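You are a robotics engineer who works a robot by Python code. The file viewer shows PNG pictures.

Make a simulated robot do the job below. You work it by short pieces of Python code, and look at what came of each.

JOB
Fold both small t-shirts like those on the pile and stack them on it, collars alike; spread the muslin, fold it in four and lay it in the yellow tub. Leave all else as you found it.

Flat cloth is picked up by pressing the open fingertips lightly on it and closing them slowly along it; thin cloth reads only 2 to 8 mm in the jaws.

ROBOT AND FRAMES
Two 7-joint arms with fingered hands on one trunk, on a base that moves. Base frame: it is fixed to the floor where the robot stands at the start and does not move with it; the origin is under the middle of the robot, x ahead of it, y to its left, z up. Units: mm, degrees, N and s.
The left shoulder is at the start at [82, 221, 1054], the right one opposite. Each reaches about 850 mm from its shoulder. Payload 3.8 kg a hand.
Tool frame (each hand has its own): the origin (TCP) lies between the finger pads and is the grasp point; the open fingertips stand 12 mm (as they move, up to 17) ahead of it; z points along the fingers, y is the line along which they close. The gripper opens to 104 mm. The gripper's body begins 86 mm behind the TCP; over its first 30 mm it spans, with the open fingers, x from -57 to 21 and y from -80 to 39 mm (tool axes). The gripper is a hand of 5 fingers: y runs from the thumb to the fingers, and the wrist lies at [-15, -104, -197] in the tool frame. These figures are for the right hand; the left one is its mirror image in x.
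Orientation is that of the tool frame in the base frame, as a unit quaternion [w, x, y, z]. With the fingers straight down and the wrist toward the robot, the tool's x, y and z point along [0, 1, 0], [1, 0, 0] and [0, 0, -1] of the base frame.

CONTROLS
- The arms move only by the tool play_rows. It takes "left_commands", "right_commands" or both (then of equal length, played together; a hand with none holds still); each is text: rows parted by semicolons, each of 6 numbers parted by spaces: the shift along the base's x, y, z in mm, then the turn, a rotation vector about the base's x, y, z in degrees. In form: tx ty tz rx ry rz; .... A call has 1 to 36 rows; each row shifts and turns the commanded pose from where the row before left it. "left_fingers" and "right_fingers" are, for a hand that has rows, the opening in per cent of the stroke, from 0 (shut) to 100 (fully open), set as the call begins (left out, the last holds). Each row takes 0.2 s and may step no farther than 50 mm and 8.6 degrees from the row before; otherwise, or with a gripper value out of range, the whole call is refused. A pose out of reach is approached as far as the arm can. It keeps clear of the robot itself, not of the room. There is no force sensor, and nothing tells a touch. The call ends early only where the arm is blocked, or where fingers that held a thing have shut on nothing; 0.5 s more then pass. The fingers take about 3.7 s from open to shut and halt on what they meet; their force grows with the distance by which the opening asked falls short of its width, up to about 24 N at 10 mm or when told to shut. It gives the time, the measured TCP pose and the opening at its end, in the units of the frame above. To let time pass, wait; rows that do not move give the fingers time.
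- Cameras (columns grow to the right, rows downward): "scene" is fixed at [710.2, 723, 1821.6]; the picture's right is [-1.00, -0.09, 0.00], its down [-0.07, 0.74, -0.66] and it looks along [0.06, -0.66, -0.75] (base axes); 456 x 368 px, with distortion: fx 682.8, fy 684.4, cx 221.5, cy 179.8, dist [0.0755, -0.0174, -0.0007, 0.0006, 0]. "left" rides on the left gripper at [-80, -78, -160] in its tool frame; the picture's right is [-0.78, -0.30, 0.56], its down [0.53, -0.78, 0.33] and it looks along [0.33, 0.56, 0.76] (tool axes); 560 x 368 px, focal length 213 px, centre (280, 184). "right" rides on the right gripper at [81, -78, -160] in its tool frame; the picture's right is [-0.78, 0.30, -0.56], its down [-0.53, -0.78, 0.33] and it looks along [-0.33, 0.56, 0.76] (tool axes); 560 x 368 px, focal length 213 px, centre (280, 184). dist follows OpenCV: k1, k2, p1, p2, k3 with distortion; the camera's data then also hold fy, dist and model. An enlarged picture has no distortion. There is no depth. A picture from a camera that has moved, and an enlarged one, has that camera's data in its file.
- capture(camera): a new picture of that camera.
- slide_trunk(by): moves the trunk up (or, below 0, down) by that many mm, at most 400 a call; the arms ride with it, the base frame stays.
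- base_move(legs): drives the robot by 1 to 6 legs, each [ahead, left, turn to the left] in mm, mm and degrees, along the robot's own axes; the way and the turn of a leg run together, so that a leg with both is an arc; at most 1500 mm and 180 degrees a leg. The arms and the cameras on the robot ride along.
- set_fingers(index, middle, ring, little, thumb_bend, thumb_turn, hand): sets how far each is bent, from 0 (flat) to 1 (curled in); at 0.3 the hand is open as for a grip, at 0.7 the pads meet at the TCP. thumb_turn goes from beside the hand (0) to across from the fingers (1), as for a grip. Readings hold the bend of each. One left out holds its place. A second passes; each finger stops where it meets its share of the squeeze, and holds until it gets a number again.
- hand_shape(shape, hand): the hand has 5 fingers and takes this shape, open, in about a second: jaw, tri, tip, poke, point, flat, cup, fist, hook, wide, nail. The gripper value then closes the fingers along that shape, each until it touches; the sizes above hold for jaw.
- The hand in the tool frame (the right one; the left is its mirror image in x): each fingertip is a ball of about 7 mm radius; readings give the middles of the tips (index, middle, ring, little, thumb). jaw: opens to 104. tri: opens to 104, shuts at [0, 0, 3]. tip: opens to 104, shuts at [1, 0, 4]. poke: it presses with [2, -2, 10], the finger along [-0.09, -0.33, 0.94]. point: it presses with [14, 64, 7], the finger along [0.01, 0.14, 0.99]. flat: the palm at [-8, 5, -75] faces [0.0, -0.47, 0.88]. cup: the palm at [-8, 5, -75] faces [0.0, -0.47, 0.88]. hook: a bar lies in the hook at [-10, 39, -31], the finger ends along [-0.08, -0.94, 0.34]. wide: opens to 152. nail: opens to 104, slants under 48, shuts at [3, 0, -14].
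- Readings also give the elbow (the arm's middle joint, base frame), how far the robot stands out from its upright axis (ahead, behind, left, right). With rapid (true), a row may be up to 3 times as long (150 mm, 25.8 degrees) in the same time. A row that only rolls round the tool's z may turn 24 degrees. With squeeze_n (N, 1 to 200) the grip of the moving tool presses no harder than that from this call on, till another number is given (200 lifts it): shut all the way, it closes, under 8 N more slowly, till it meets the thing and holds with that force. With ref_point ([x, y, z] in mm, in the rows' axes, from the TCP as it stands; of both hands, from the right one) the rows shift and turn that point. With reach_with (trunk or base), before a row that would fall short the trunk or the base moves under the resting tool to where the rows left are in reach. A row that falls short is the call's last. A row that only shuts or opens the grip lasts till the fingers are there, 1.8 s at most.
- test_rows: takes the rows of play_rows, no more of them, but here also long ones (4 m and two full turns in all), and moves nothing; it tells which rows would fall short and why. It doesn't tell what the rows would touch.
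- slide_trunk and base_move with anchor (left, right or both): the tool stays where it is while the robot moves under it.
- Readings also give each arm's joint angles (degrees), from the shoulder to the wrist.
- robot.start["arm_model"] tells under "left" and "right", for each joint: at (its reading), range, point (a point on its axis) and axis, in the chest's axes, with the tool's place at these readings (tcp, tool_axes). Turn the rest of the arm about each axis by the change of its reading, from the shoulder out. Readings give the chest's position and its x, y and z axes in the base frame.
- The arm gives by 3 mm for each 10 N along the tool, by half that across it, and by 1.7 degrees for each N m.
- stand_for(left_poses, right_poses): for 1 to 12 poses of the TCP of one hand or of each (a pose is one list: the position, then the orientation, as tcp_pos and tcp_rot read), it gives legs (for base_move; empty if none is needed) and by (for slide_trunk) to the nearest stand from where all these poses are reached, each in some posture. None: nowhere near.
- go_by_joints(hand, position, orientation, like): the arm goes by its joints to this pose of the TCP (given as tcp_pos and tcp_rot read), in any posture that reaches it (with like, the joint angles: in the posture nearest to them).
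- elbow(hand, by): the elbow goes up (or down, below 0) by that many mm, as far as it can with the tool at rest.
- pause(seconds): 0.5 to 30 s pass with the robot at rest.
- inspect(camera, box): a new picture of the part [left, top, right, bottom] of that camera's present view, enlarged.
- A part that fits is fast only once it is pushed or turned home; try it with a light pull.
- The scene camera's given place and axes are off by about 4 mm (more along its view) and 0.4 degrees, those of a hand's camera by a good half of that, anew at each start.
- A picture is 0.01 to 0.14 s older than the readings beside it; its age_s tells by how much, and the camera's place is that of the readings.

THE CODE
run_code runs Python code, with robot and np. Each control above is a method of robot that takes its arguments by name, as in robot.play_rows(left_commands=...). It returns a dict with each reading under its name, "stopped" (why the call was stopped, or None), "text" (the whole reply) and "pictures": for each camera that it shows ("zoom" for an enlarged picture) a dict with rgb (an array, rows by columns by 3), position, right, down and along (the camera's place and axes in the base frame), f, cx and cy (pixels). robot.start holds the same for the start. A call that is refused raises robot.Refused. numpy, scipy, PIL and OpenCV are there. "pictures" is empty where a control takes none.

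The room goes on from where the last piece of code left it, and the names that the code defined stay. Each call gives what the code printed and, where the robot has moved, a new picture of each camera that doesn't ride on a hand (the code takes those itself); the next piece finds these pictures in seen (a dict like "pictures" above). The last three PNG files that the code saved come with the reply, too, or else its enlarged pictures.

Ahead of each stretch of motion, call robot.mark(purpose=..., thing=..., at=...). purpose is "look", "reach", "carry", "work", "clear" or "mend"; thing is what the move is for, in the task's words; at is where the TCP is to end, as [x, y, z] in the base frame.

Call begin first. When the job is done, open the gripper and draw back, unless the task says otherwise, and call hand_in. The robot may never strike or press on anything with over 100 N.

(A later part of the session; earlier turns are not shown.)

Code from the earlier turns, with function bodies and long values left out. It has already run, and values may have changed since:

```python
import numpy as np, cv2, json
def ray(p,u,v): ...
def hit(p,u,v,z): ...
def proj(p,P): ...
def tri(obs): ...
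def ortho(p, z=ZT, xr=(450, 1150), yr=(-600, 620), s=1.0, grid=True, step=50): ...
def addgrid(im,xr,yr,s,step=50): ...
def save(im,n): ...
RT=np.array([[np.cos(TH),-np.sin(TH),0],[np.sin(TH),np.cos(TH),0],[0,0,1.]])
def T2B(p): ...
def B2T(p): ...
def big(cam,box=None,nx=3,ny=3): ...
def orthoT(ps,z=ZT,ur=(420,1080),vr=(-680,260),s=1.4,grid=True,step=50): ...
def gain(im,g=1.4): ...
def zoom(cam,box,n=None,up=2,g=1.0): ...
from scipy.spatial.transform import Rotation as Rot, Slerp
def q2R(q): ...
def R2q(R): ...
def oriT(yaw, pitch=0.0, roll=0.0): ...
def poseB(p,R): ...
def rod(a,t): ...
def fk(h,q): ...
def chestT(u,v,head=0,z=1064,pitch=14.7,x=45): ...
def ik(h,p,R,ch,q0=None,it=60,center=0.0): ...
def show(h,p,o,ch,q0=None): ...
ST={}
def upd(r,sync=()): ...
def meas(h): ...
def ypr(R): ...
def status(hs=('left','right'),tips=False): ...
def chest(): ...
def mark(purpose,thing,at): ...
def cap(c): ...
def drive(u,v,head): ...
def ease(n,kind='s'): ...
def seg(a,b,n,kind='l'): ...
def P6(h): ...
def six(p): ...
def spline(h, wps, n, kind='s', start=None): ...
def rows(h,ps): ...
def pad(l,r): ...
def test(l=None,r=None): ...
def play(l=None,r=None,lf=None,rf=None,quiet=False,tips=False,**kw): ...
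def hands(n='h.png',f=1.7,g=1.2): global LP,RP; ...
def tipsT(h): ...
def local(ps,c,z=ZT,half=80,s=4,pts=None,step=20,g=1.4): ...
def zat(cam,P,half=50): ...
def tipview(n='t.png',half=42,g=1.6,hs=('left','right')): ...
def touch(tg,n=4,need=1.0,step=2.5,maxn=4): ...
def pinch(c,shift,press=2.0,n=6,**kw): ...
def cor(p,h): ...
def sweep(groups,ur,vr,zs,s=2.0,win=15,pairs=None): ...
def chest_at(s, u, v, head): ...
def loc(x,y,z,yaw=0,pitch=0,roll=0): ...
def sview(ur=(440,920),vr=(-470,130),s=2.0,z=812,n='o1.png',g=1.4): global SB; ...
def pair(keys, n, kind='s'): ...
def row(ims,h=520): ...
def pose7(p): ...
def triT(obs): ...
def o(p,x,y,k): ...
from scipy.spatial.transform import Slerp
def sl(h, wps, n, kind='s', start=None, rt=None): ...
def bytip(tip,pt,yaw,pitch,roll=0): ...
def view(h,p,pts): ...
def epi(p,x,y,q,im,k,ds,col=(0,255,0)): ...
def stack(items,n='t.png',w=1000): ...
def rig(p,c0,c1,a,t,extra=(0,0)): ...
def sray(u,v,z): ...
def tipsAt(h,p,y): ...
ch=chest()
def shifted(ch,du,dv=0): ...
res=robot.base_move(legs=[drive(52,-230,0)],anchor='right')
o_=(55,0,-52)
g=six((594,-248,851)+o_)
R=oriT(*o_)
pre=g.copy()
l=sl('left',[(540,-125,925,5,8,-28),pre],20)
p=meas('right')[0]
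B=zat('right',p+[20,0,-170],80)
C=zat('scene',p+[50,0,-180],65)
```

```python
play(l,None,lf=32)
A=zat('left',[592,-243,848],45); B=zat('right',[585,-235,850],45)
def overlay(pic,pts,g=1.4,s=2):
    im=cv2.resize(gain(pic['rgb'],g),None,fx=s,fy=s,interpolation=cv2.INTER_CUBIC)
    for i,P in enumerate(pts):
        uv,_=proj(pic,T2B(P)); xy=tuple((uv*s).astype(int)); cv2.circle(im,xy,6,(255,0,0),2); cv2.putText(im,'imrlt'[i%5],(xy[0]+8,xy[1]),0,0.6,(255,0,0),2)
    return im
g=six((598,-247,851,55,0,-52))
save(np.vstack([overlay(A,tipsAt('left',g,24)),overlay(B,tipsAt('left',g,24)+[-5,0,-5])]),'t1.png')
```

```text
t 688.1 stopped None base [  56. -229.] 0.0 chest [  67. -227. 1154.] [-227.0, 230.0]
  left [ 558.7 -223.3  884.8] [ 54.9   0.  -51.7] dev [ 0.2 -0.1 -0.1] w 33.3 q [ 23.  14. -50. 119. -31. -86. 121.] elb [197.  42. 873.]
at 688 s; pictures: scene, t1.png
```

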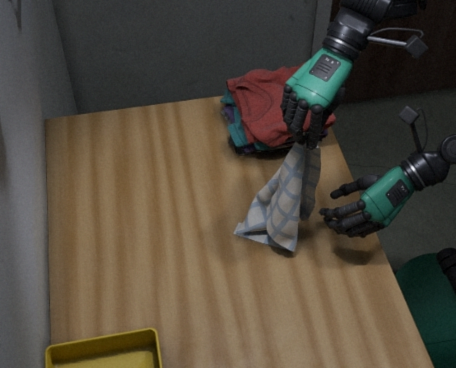

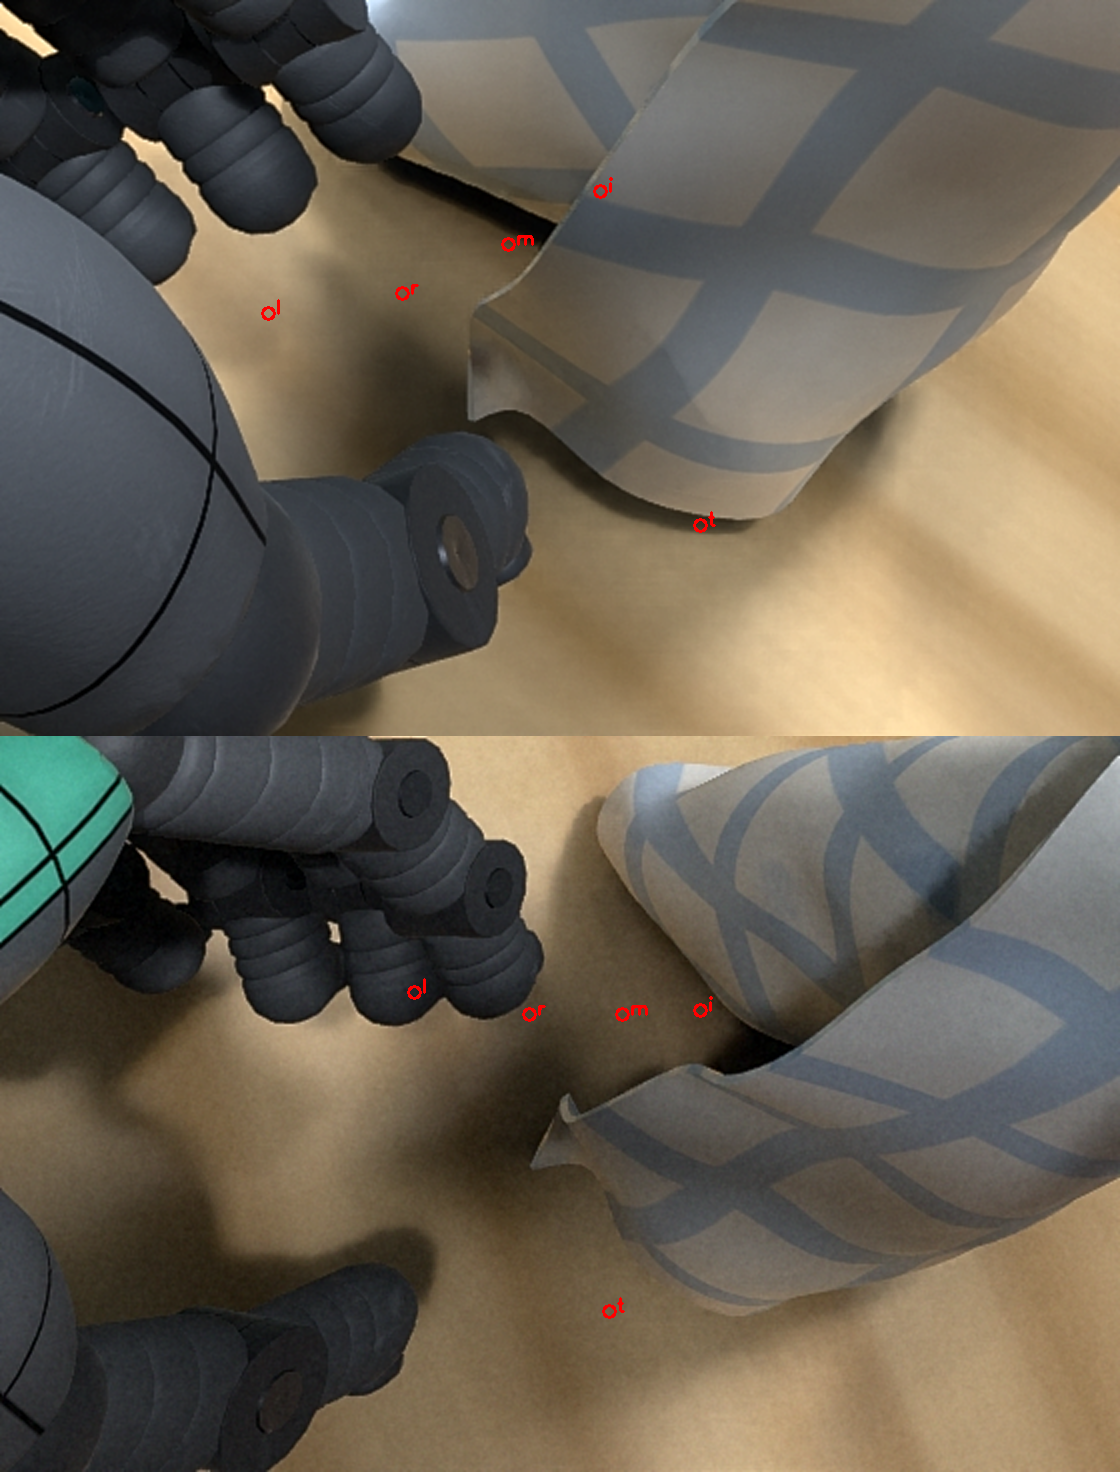

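```python
def rayT(pic,x,y,s):
    d=np.array(pic['along'])+np.array(pic['right'])*(x/s-pic['cx'])/pic['f']+np.array(pic['down'])*(y/s-pic['cy'])/pic['f']
    return B2T(pic['position']), RT.T@d/np.linalg.norm(d)
# offset of the right camera's frame: from the left finger tips seen in it
T=tipsT('left'); offs=[]
for i,(x,y) in ((4,(375,574)),(1,(395,245)),(2,(285,245))):
    c0,d=rayT(B,x,y,2); q=c0+d*((T[i]-c0)@d); offs.append(T[i]-q); print(i,(T[i]-q).round(1))
off=np.mean(offs,0)
def tri2(a,b):
    (c1,d1),(c2,d2)=rayT(A,*a,2),rayT(B,*b,2); c2=c2+off
    M=np.array([d1,-d2]).T; t_=np.linalg.lstsq(M,c2-c1,rcond=None)[0]
    return (c1+d1*t_[0]).round(1), np.linalg.norm(c1+d1*t_[0]-c2-d2*t_[1]).round(1)
print('tip',tri2((470,418),(531,431)))
print('cross',tri2((622,410),(735,457)))
print('edge stripe',tri2((483,305),(590,379)))
print('bottom stripe',tri2((615,480),(622,490)))
print('edge stripe2',tri2((565,222),(705,333)))
```

```text
4 [4.9 2.1 0.9]
1 [7.9 3.3 2.4]
2 [8.3 3.5 2.2]
tip (array([ 590.2, -236. ,  826.8]), np.float64(2.4))
cross (array([ 631.8, -253.9,  793.4]), np.float64(10.1))
edge stripe (array([ 595.7, -228.1,  842.9]), np.float64(7.2))
bottom stripe (array([ 603.8, -258. ,  817.7]), np.float64(1.9))
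edge stripe2 (array([ 616. , -229.4,  843.7]), np.float64(8.7))
at 688 s; pictures: none, as the robot has not moved
```

```python
g=six((601,-242,846,55,0,-52))
l=seg(P6('left'),g,7,'s')
play(l,None,quiet=True)
A0=zat('left',[598,-240,846],45)
play([g]*7,None,lf=0,tips=True)
A=zat('left',[598,-240,846],45); B=zat('right',[595,-240,846],45); stack([(A0,1.5),(A,1.5),(B,1.5)],'t1.png',800)
```

```text
t 693.3 stopped None base [  56. -229.] 0.0 chest [  67. -227. 1154.] [-227.0, 230.0]
  left [ 600.9 -241.7  845.7] [ 54.8   0.1 -51.7] dev [-0.1  0.3 -0.3] w 0.0 q [ 26.  10. -50. 106. -32. -78. 124.] elb [213.  21. 876.]
    tips [[-8.0, 2.7, 4.6], [12.7, 0.2, 4.0], [26.5, 0.2, -0.2], [41.7, 1.9, -13.4], [-0.6, -6.0, 3.1]] [0.69, 0.71, 0.72, 0.72, 0.7, 1.0]
at 693 s; pictures: scene, t1.png
```

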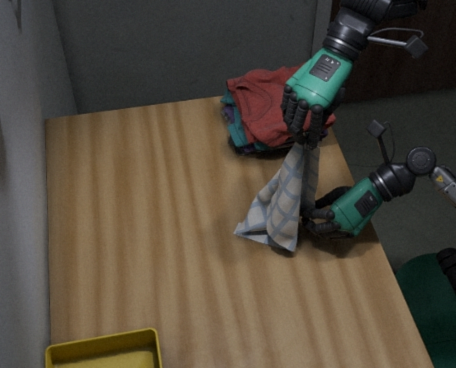

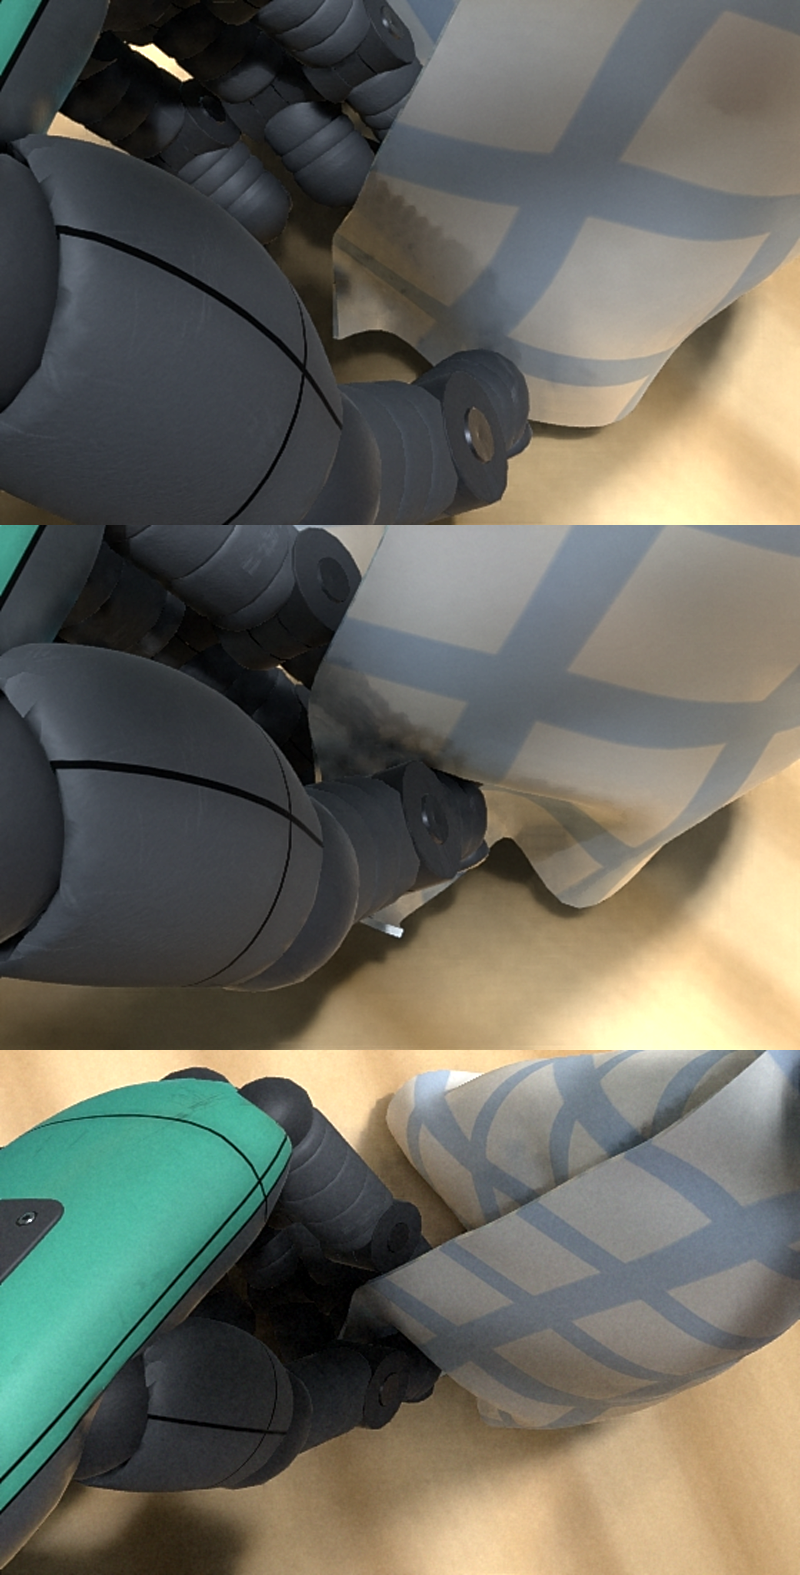

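```python
from scipy.interpolate import PchipInterpolator
pr0=P6('right'); pl0=P6('left'); n=24
K=np.array([0,.33,.66,1.]); E=ease(n,'s')
PR=PchipInterpolator(K,np.array([pr0,[635,-255,1085,34,10,0],[690,-285,1100,26,10,2],[750,-300,1090,18,10,4]]))(E)
D=PchipInterpolator(K,np.array([pl0[:3]-pr0[:3],[-35,92,-165],[-15,168,-95],[6,196,6]]))(E)
Rl=Slerp(K,Rot.from_matrix([oriT(*pl0[3:]),oriT(38,3,-45),oriT(15,7,-30),oriT(-5,10,-14)]))(np.clip(E,0,1)).as_matrix()
l=[np.r_[a[:3]+d,ypr(R_)] for a,d,R_ in zip(PR,D,Rl)]; r=list(PR)
print(np.linalg.norm(D,axis=1).round())
t=test(l,r)
if t['text'].startswith('every'):
    mark('work','muslin: hold it open by two corners',[753,-202,1093])
    play(l,r,tips=True)
    hands('h.png')
    C=zat('scene',[750,-200,980],75); stack([(C,1.4)],'t2.png',1000)
```

```text
[196. 195. 194. 193. 192. 191. 191. 192. 192. 193. 193. 194. 194. 194.
 194. 193. 193. 193. 193. 194. 194. 195. 196. 196.]
left 24 max step 21.1 mm 4.2 deg
right 24 max step 11.1 mm 1.3 deg
every row is in reach
left fingertips at the last pose, as now bent (base frame): [[761.0, 98.0, 1095.0], [755.0, 117.0, 1089.0], [752.0, 131.0, 1090.0], [749.0, 149.0, 1099.0], [751.0, 103.0, 1092.0]]
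right fingertips at the last pose, as now bent (base frame): [[802.0, -77.0, 1087.0], [813.0, -92.0, 1085.0], [819.0, -107.0, 1088.0], [827.0, -119.0, 1099.0], [803.0, -86.0, 1088.0]]
t 698.6 stopped None base [  56. -229.] 0.0 chest [  67. -227. 1154.] [-227.0, 230.0]
  left [ 755.8 -105.8 1095.6] [ -5.1   9.7 -13.7] dev [-0.2 -1.8 -0.4] w 0.0 q [ 81.  23. -38.  73.  47. -77.  28.] elb [ 376.   92. 1090.]
    tips [[-8.4, 4.5, 4.6], [13.1, 0.6, 3.5], [26.5, 0.2, -0.2], [41.7, 1.9, -13.4], [-1.0, -4.8, 3.2]] [0.68, 0.71, 0.72, 0.72, 0.7, 1.0]
  right [ 749.7 -297.7 1090.7] [18.1 10.1  4.1] dev [-0.3  2.3  0.7] w 0.0 q [ 86.  20. -48.  71.  51. -75.  20.] elb [ 386. -528. 1110.]
    tips [[5.3, 2.3, 4.5], [-12.8, 4.7, 5.9], [-28.0, 0.0, 0.2], [-42.4, 2.3, -12.2], [-1.7, 3.3, 1.3]] [0.7, 0.69, 0.72, 0.72, 0.7, 1.0]
at 701 s; pictures: scene, h.png, t2.png
```

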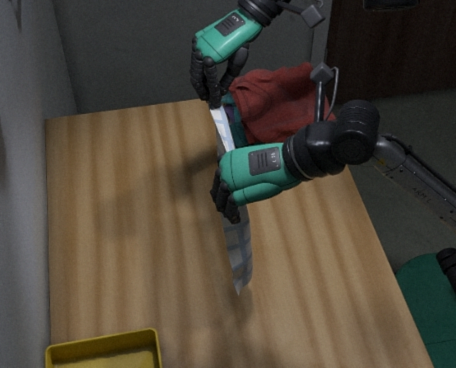

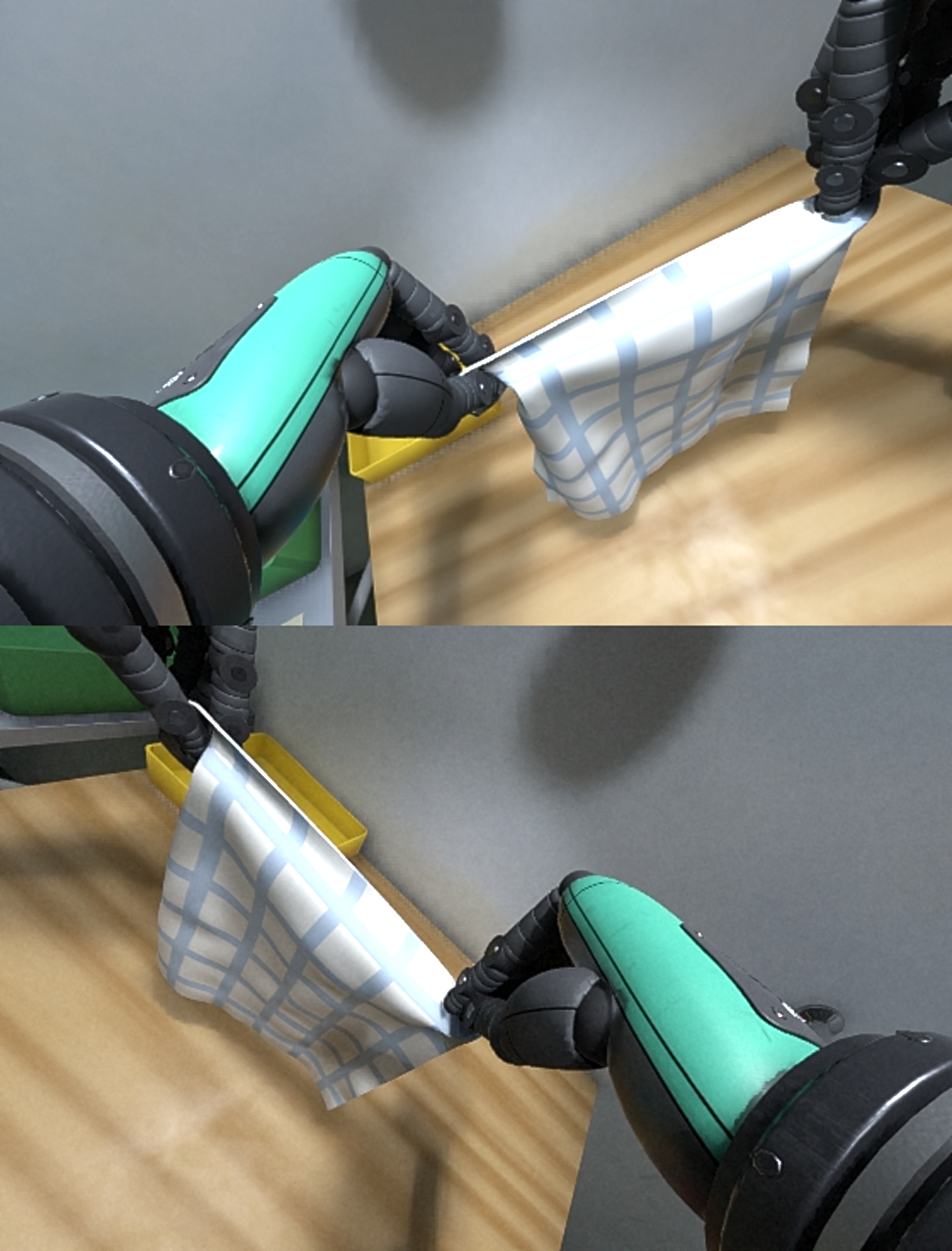

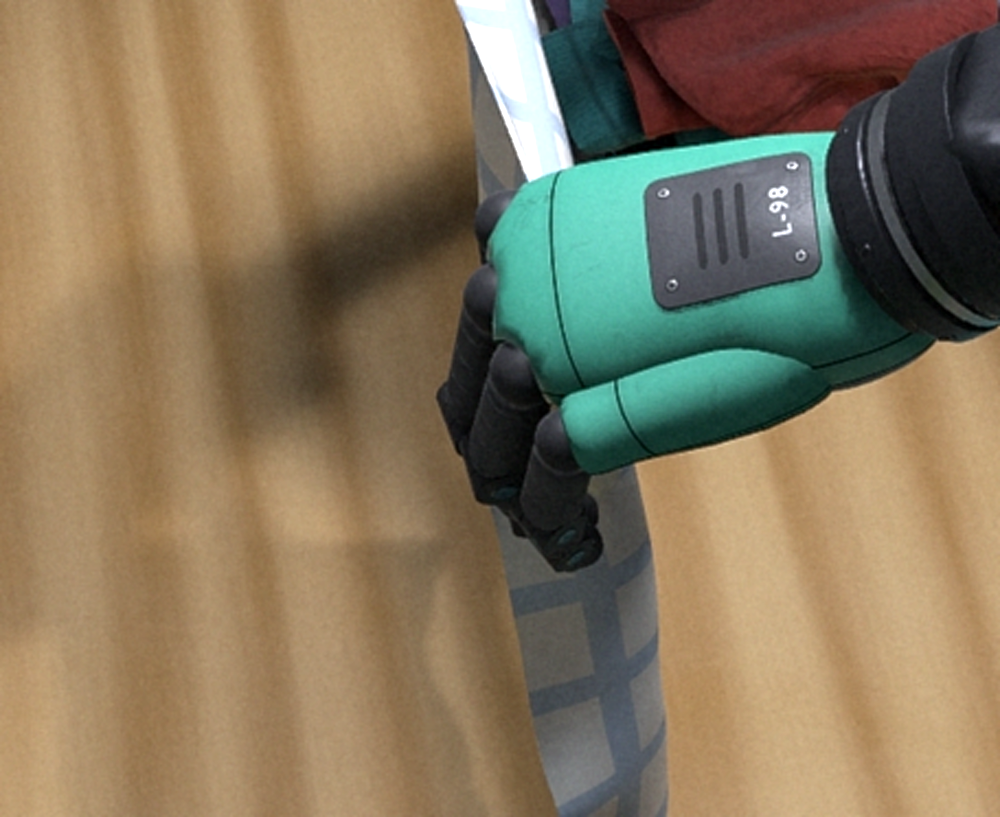

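```python
print('BR',triT([o(LP,788,410,1.7),o(RP,328,482,1.7)]))
print('BL',triT([o(LP,548,497,1.7),o(seen['scene'],238,296,1)]))
W=[(790,1050),(792,1022),(765,995),(700,930),(625,865),(575,834)]
l=spline('left',[(u+6,-108,z+5,-8,12,-10) for u,z in W],26)
r=spline('right',[(u,-296,z-3,14,12,4) for u,z in W],26)
t=test(l,r)
```

```text
BR (array([ 724.8, -293. ,  892.5]), [1.3, 1.3])
BL (array([750.8, -76.3, 874.6]), [3.5, 3.5])
left 26 max step 18.7 mm 1.2 deg
right 26 max step 18.6 mm 1.1 deg
every row is in reach
left fingertips at the last pose, as now bent (base frame): [[595.0, 45.0, 837.0], [589.0, 66.0, 833.0], [586.0, 81.0, 834.0], [584.0, 97.0, 845.0], [586.0, 52.0, 835.0]]
right fingertips at the last pose, as now bent (base frame): [[633.0, -121.0, 828.0], [645.0, -135.0, 825.0], [648.0, -152.0, 829.0], [655.0, -165.0, 840.0], [637.0, -128.0, 830.0]]
at 701 s; pictures: scene
```

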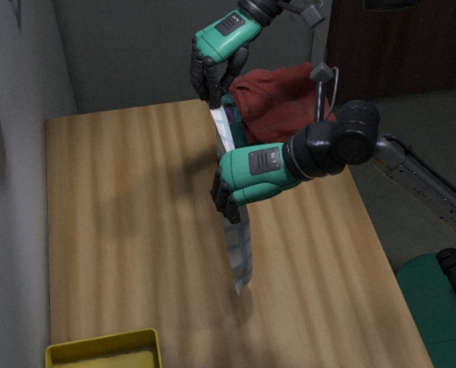

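```python
W=[(800,1062),(812,1036),(762,1003),(692,945),(622,876),(572,834)]
l=spline('left',[(u+6,-108,z+5,-8,12,-10) for u,z in W],28)
r=spline('right',[(u,-296,z-3,14,12,4) for u,z in W],28)
t=test(l,r)
if t['text'].startswith('every'):
    mark('work','muslin: lay it out flat',[575,-202,834])
    play(l,r,tips=True)
    hands('h.png')
    sview(ur=(480,900),vr=(-420,0),s=2.2,n='o2.png',z=807,g=1.2)
```

```text
left 28 max step 20.0 mm 1.2 deg
right 28 max step 20.0 mm 1.0 deg
every row is in reach
left fingertips at the last pose, as now bent (base frame): [[593.0, 44.0, 837.0], [587.0, 65.0, 833.0], [583.0, 80.0, 835.0], [581.0, 97.0, 845.0], [583.0, 51.0, 836.0]]
right fingertips at the last pose, as now bent (base frame): [[629.0, -122.0, 828.0], [642.0, -136.0, 825.0], [644.0, -153.0, 829.0], [652.0, -166.0, 840.0], [634.0, -129.0, 830.0]]
t 706.9 stopped None base [  56. -229.] 0.0 chest [  67. -227. 1154.] [-227.0, 230.0]
  left [ 578.9 -108.3  839.2] [-8.  12.  -9.7] dev [ 0.9 -0.3  0.2] w 0.0 q [ 33.  47. -42. 119.  24. -59.  50.] elb [217. 194. 964.]
    tips [[-8.8, 3.7, 4.9], [13.1, 0.6, 3.5], [26.5, 0.2, -0.2], [41.7, 1.9, -13.4], [-0.4, -4.0, 2.8]] [0.68, 0.71, 0.72, 0.72, 0.7, 1.0]
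  right [ 572.  -295.8  831.1] [14.1 12.2  4. ] dev [-0.   0.2  0.1] w 0.0 q [ 45.  44. -58. 117.  19. -62.  54.] elb [ 256. -630.  974.]
    tips [[5.3, 2.3, 4.5], [-12.8, 4.7, 5.9], [-28.0, 0.0, 0.2], [-42.4, 2.3, -12.2], [-2.2, 2.7, 1.4]] [0.7, 0.69, 0.72, 0.72, 0.7, 1.0]
at 707 s; pictures: scene, h.png, o2.png
```

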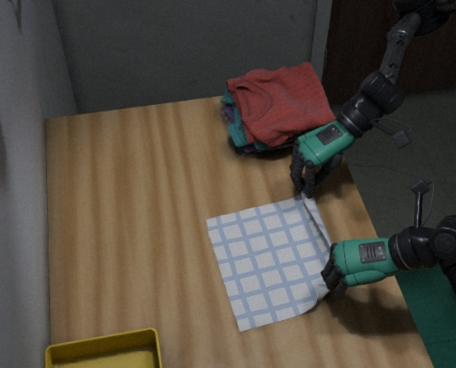

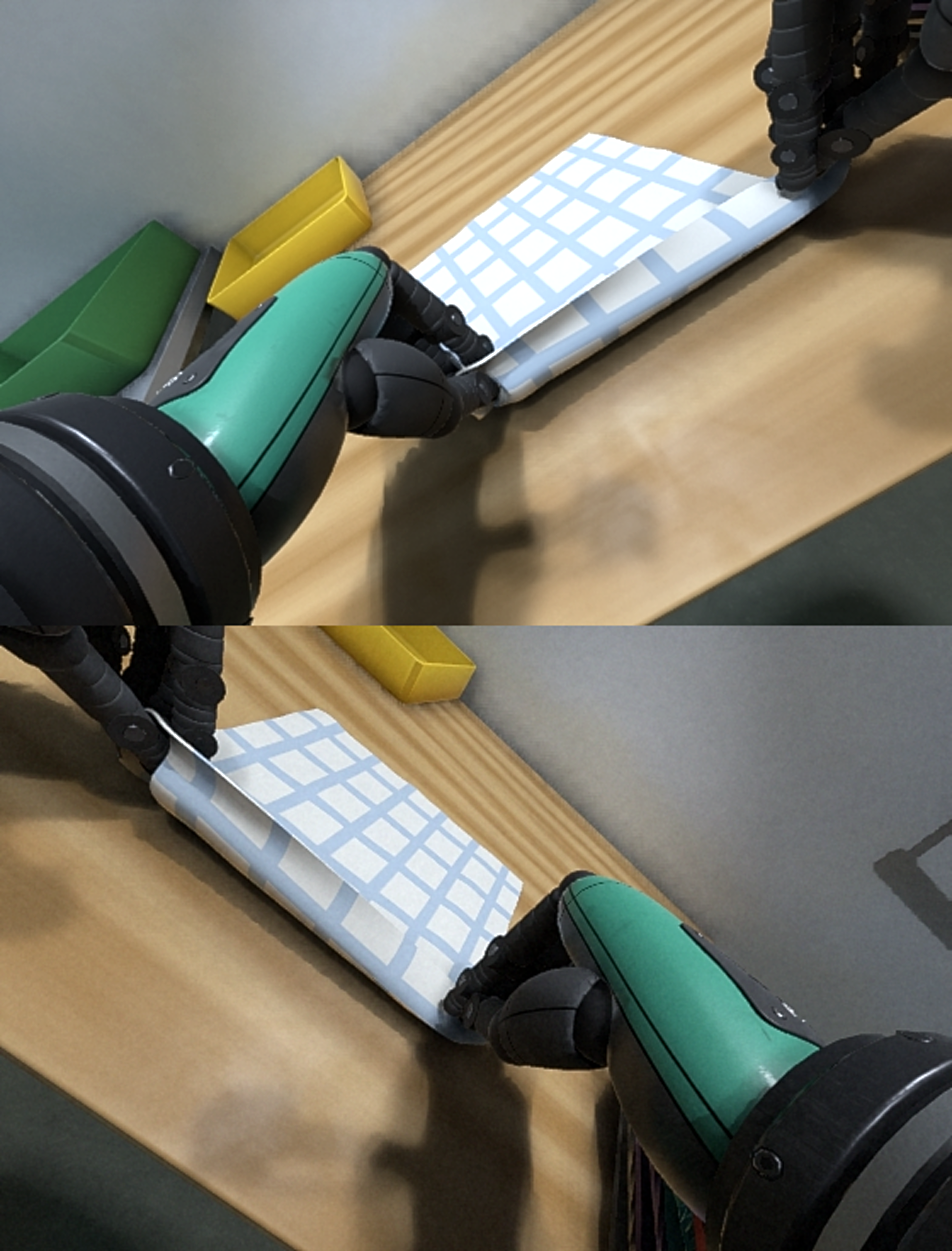

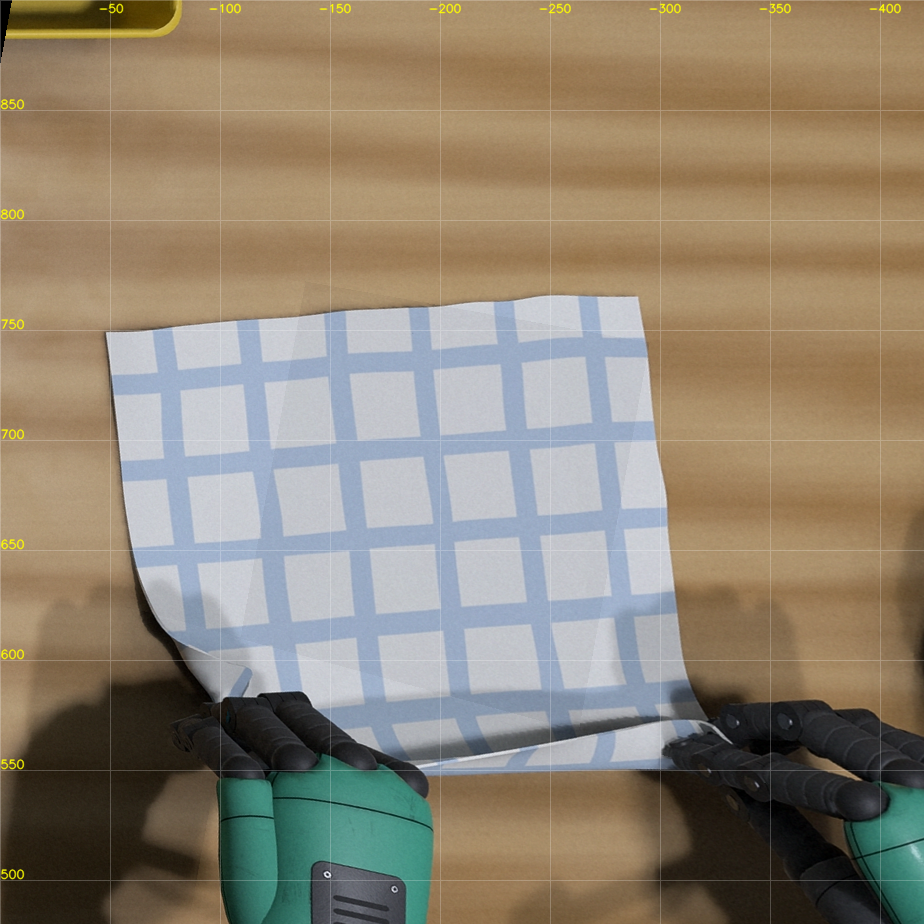

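```python
l=spline('left',[(552,-106,833,-10,28,-8)],6); r=spline('right',[(546,-296,825,12,28,4)],6)
l2=seg(l[-1],(545,-104,838,-10,26,-8),4)+spline('left',[(518,-100,846,-12,20,-7),(505,-96,872,-16,12,-6)],6,start=(545,-104,838,-10,26,-8))
r2=seg(r[-1],(539,-297,830,12,26,4),4)+spline('right',[(515,-298,838,13,20,4),(508,-298,864,16,12,4)],6,start=(539,-297,830,12,26,4))
t=test(l+l2,r+r2)
if t['text'].startswith('every'):
    play(l,r,quiet=True)
    mark('clear','muslin, spread on the table',[506,-197,868])
    play(l2,r2,lf=22,rf=22)
    hands('h.png')
    sview(ur=(450,870),vr=(-420,0),s=2.2,n='o2.png',z=807,g=1.2)
```

```text
left 16 max step 12.5 mm 3.3 deg
right 16 max step 11.4 mm 3.3 deg
every row is in reach
left fingertips at the last pose, as now bent (base frame): [[517.0, 35.0, 869.0], [515.0, 57.0, 867.0], [513.0, 72.0, 869.0], [513.0, 88.0, 881.0], [509.0, 44.0, 868.0]]
right fingertips at the last pose, as now bent (base frame): [[568.0, -141.0, 860.0], [581.0, -155.0, 858.0], [584.0, -171.0, 862.0], [592.0, -184.0, 873.0], [573.0, -149.0, 863.0]]
t 710.9 stopped None base [  56. -229.] 0.0 chest [  67. -227. 1154.] [-227.0, 230.0]
  left [506.  -95.8 871.5] [-16.   12.1  -5.9] dev [ 1.   0.2 -0.5] w 23.2 q [ 28.  61. -39. 135.  28. -59.  50.] elb [ 182.  240. 1007.]
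  right [ 507.1 -297.4  864.1] [16.  12.   4.2] dev [-0.9  0.6  0.1] w 22.1 q [ 41.  50. -55. 132.  19. -68.  56.] elb [ 232. -656.  984.]
at 711 s; pictures: scene, h.png, o2.png
```

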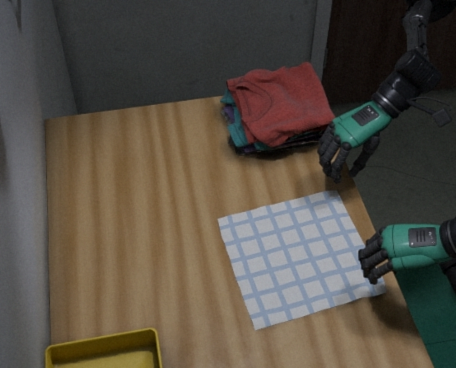

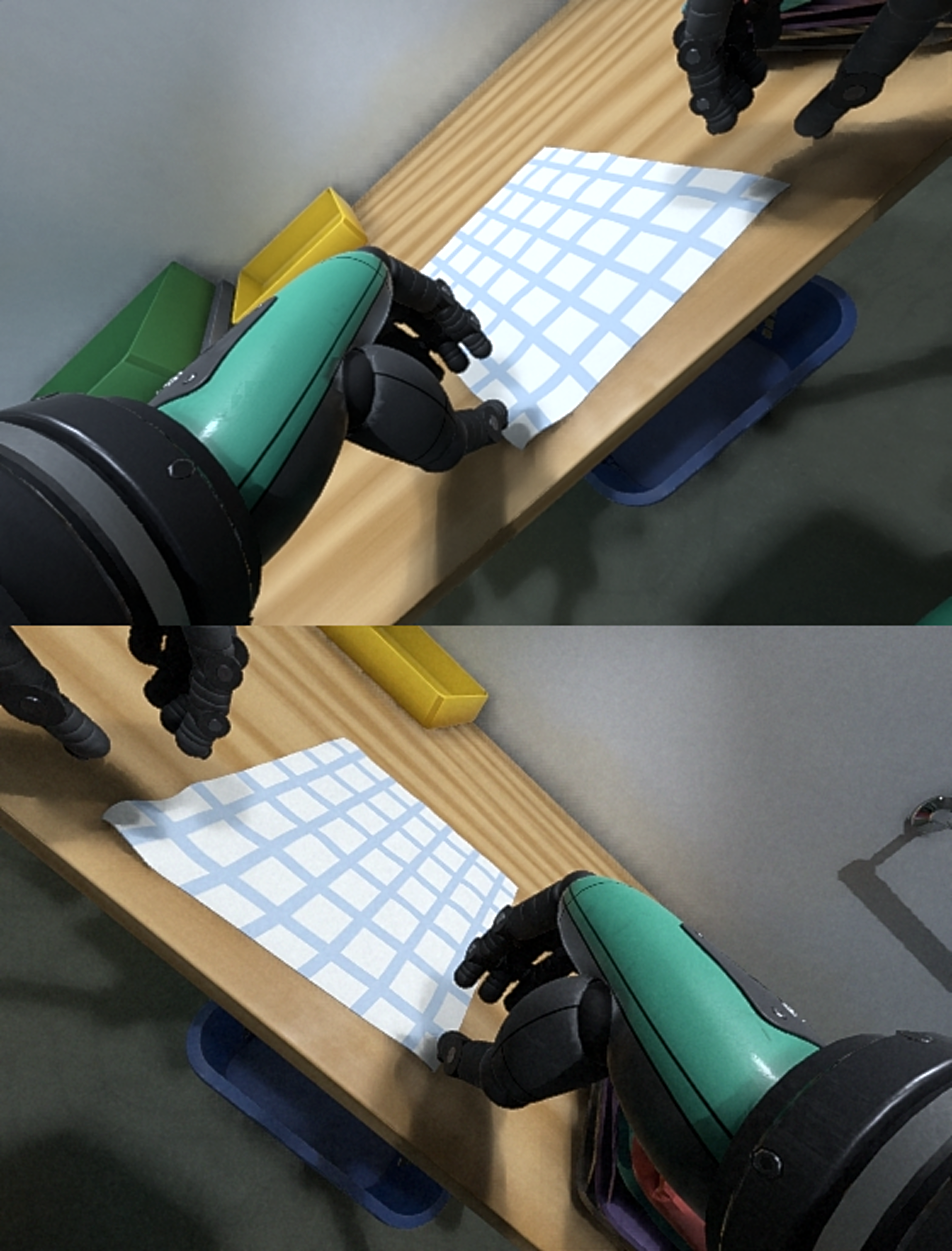

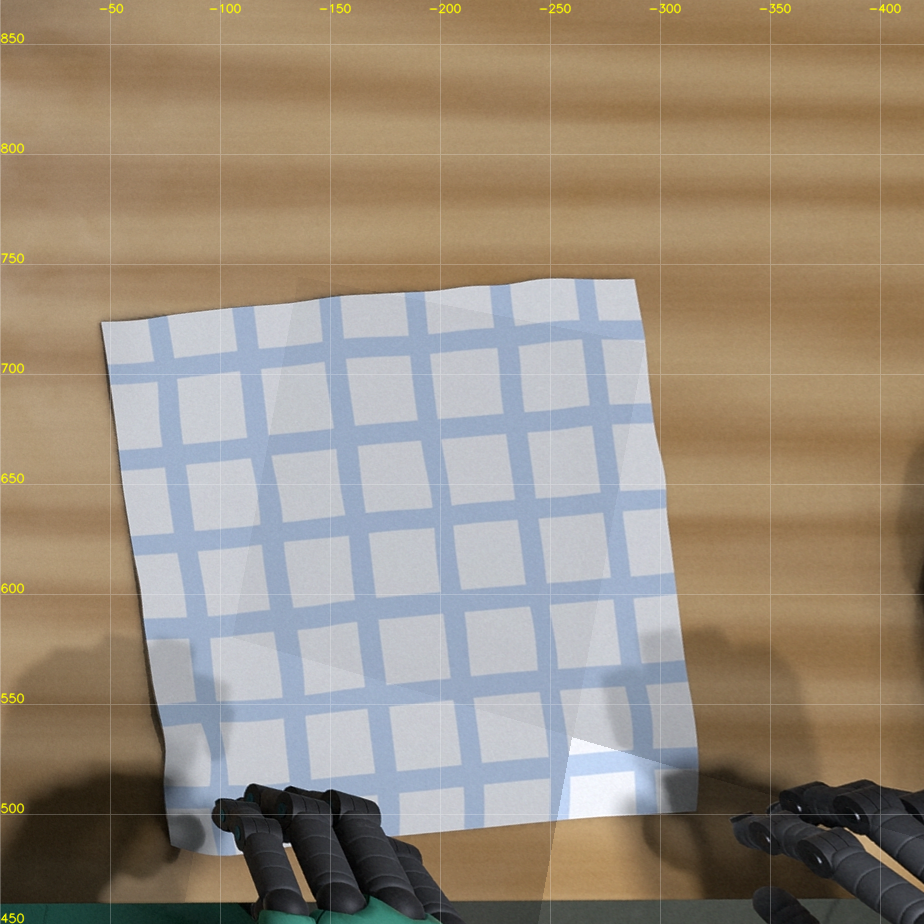

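```python
a=zat('left',[505,-100,807],60); b=zat('right',[515,-300,799],60)
gl=six((513,-103,818,-4,2,-2)); gr=six((520,-296,809,14,2,2))
save(np.hstack([local([cap('left'),a],[510,-110],807,half=70,s=4.5,g=1.0,pts=tipsAt('left',gl,19.5)[[0,1,2,4]]),local([cap('right'),b],[520,-290],799,half=70,s=4.5,g=1.2,pts=tipsAt('right',gr,19.5)[[0,1,2,4]])]),'o1.png')
save(np.hstack([local([cap('left')],[620,-190],807,half=160,s=2,g=1.0,step=50),local([cap('right')],[620,-190],799,half=160,s=2,g=1.0,step=50)]),'o2.png')
```

```text
at 711 s; pictures: o1.png, o2.png
```

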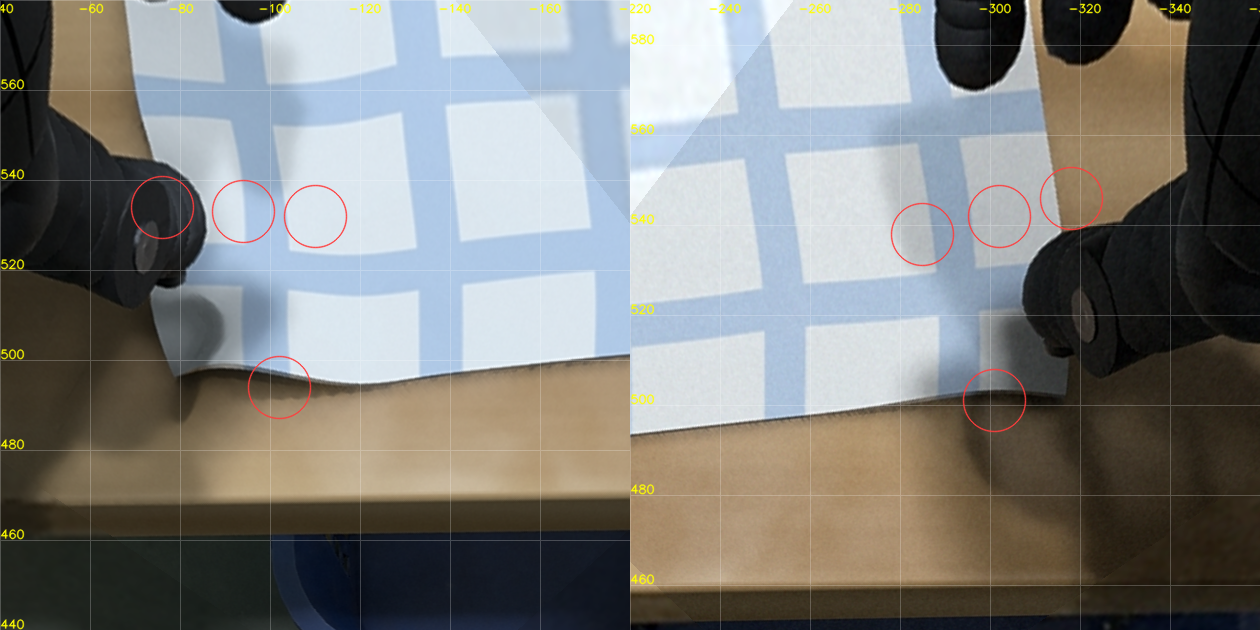

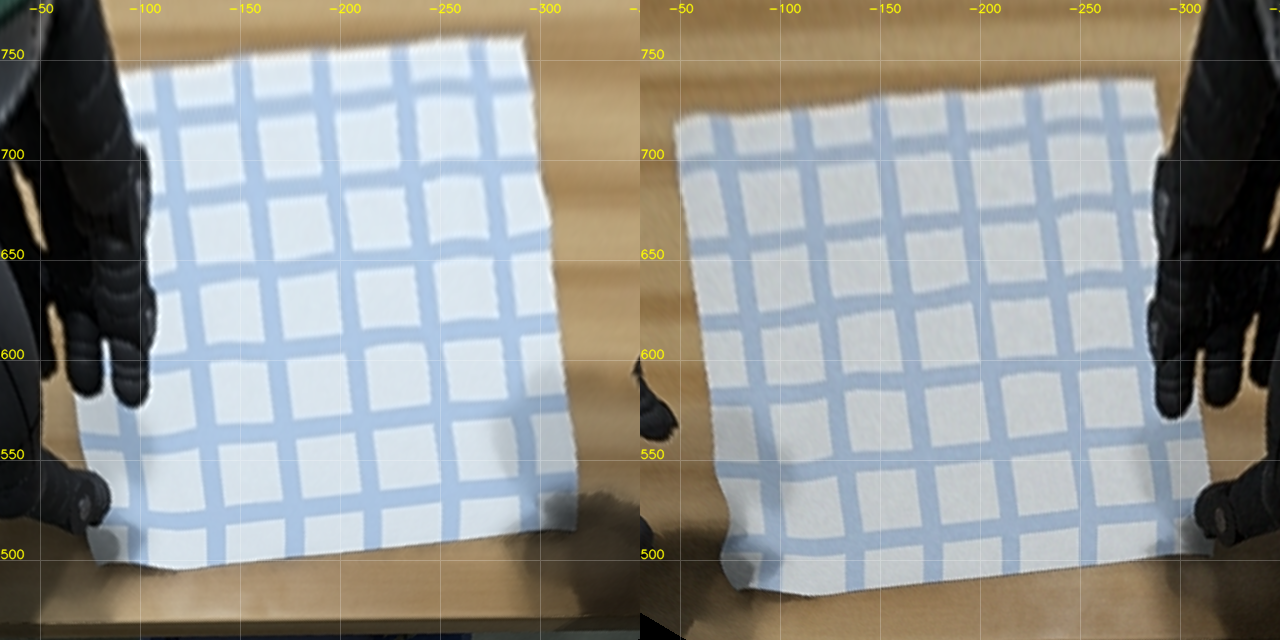

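```python
mark('reach','muslin: near corners',[515,-198,812])
l=spline('left',[(509,-99,845,-6,4,-3),(510,-100,824,-3,2,-1)],6); r=spline('right',[(518,-296,838,14,4,3),(520,-296,816,12,2,1)],6)
play(l,r,lf=25,rf=25,quiet=True)
c=touch(dict(left=[510,-100,815,-3,2,-1],right=[520,-296,807,12,2,1]),n=3,need=1.0,step=2)
pinch(c,dict(left=[12,0],right=[12,2]),press=1.5,n=6)
tipview('t.png',half=42,g=1.3)
```

```text
touch {'left': (np.float64(815.0), np.float64(2.0)), 'right': (np.float64(807.0), np.float64(0.8))} None
touch {'left': (np.float64(815.0), np.float64(2.4)), 'right': (np.float64(805.0), np.float64(2.5))} None
t 716.1 stopped None base [  56. -229.] 0.0 chest [  66. -227. 1154.] [-227.0, 230.0]
  left [ 521.7 -100.8  817.8] [-3.3  2.  -1. ] dev [-0.3 -0.8  1.9] w 0.0 q [ 34.  45. -47. 124.  20. -79.  54.] elb [221. 186. 957.]
    tips [[-7.6, 2.9, 4.1], [11.7, 3.9, 4.0], [28.7, 0.8, 0.3], [42.6, 2.2, -12.3], [-1.0, -10.2, 3.9]] [0.69, 0.71, 0.72, 0.72, 0.7, 1.0]
  right [ 531.8 -292.8  807.3] [12.2  2.2  1. ] dev [-0.2  1.2  1.3] w 0.0 q [ 44.  40. -59. 118.  21. -74.  53.] elb [ 260. -616.  963.]
    tips [[5.4, 4.0, 4.3], [-9.2, -2.3, 3.5], [-27.3, 0.1, 0.4], [-42.9, 2.0, -12.5], [0.0, -3.0, 2.7]] [0.68, 0.72, 0.72, 0.72, 0.7, 1.0]
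at 716 s; pictures: scene, t.png
```

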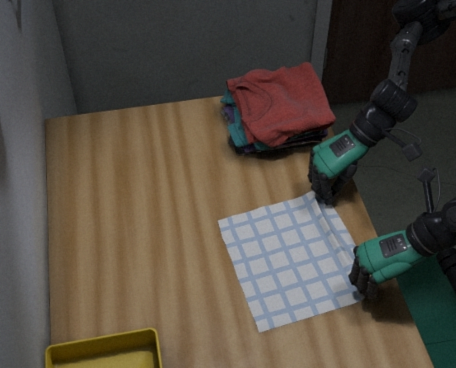

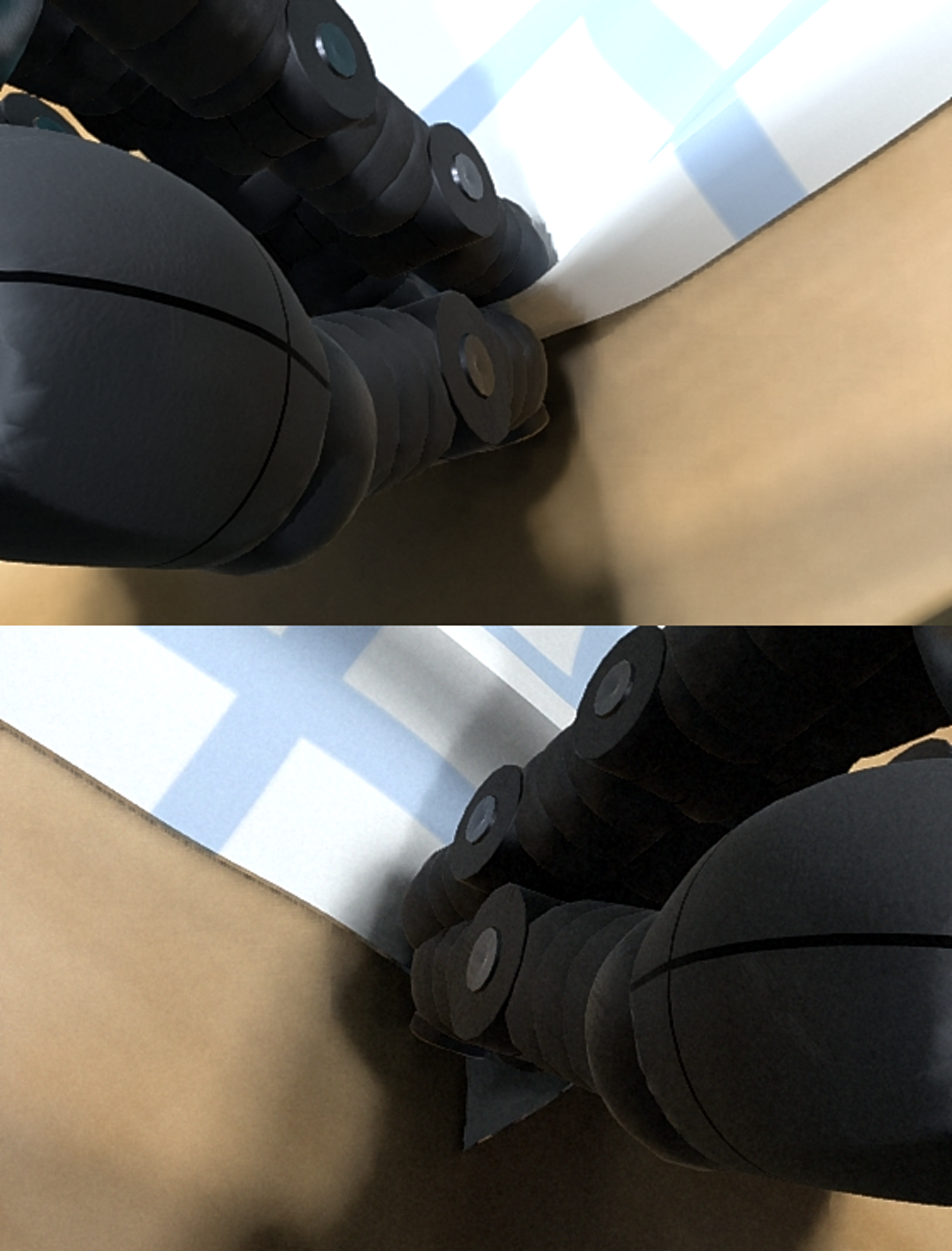

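```python
A=zat('left',[535,-293,812],30); C=zat('scene',[545,-290,810],28); stack([(A,1.3),(C,1.5)],'t1.png',900)
b=zat('right',[530,-290,799],65); save(local([cap('right'),b],[540,-280],799,half=70,s=5,g=1.2,pts=tipsT('right')[[0,1,2,4]]),'o1.png')
```

```text
at 716 s; pictures: t1.png, o1.png
```

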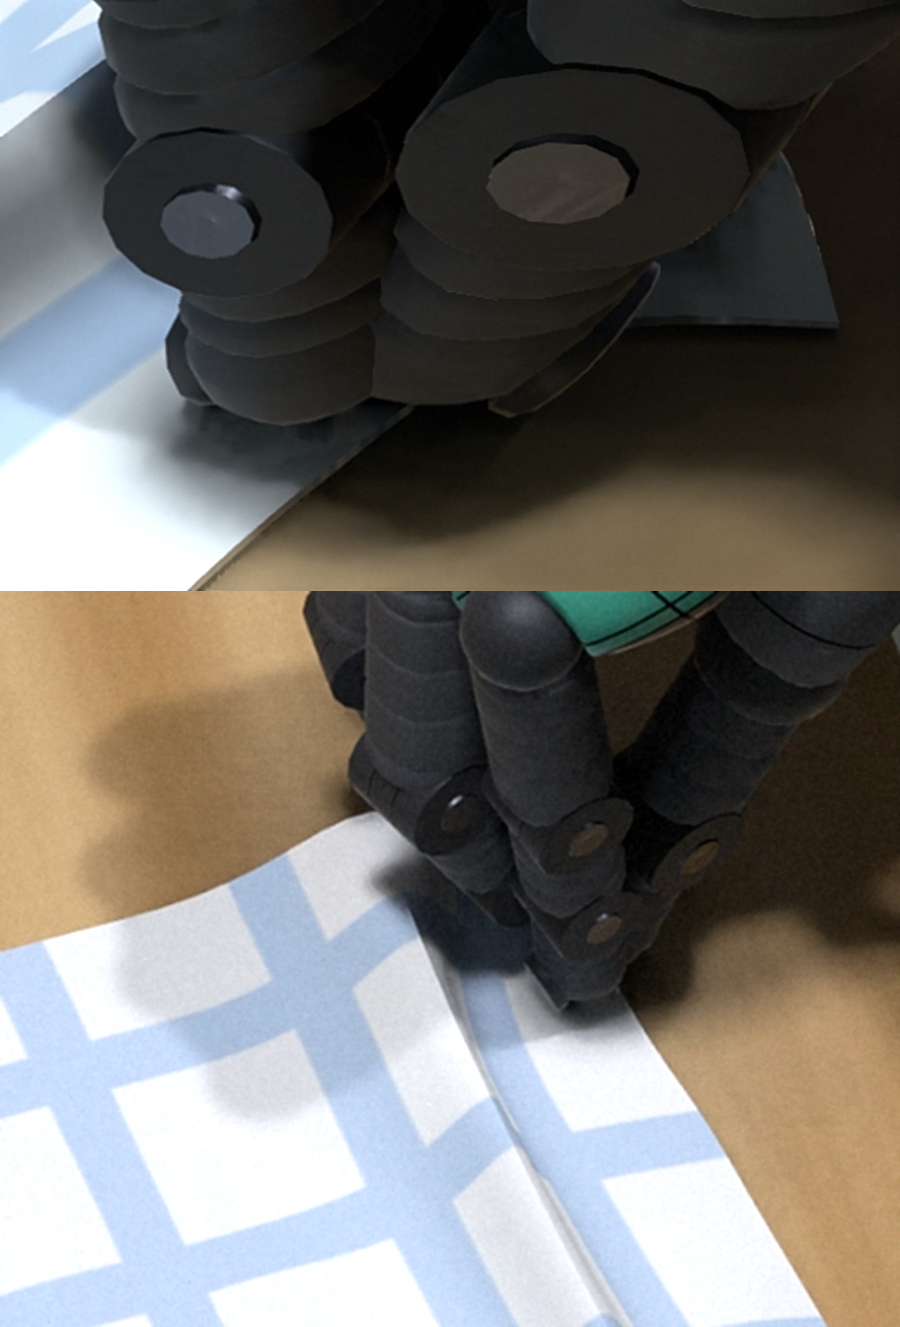

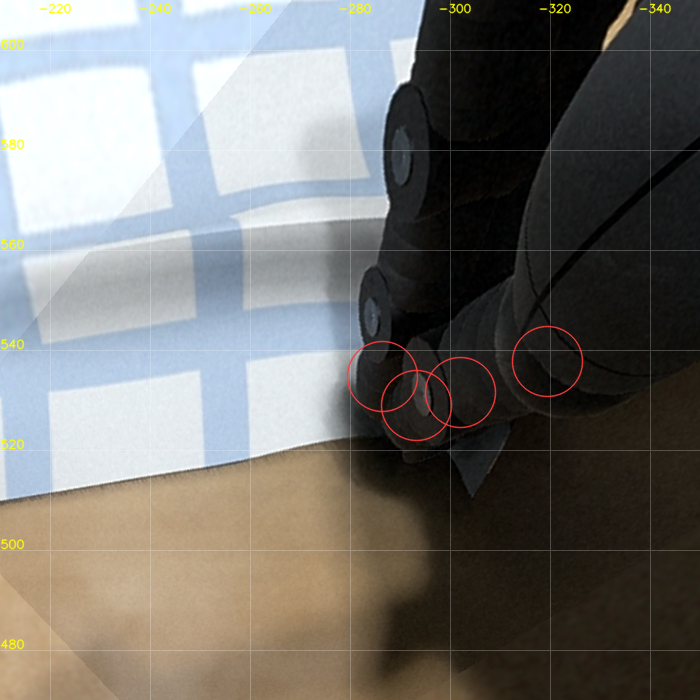

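```python
mark('work','muslin: first fold',[720,-170,825])
l=seg(P6('left'),(530,-99,842,-3,0,-1),5,'s'); r=seg(P6('right'),(540,-292,833,12,0,1),5,'s')
play(l,r,tips=True)
A=zat('left',[540,-293,822],34); B=zat('right',[530,-100,825],34); stack([(A,1.3),(B,1.4)],'t1.png',900)
C=zat('scene',[545,-200,815],60); stack([(C,1.4)],'t2.png',900)
```

```text
t 717.7 stopped None base [  56. -229.] 0.0 chest [  67. -227. 1154.] [-227.0, 230.0]
  left [529.9 -99.2 841.5] [-3.1  0.1 -1. ] dev [-0.1 -0.2 -0.5] w 0.0 q [ 37.  44. -45. 124.  25. -83.  52.] elb [234. 181. 962.]
    tips [[-5.9, 2.8, 3.1], [10.4, 1.7, 4.2], [28.7, 0.8, 0.3], [42.6, 2.2, -12.3], [0.2, -8.9, 3.8]] [0.69, 0.71, 0.72, 0.72, 0.7, 1.0]
  right [ 539.8 -291.6  833. ] [12.   0.2  1. ] dev [-0.2  0.4  0. ] w 0.0 q [ 48.  39. -58. 118.  27. -79.  52.] elb [ 275. -610.  972.]
    tips [[6.3, 4.7, 5.1], [-10.5, 1.7, 2.3], [-26.9, 3.9, 1.6], [-44.1, 5.4, -12.9], [0.6, -4.0, 3.3]] [0.68, 0.71, 0.71, 0.71, 0.7, 1.0]
at 721 s; pictures: scene, t1.png, t2.png
```

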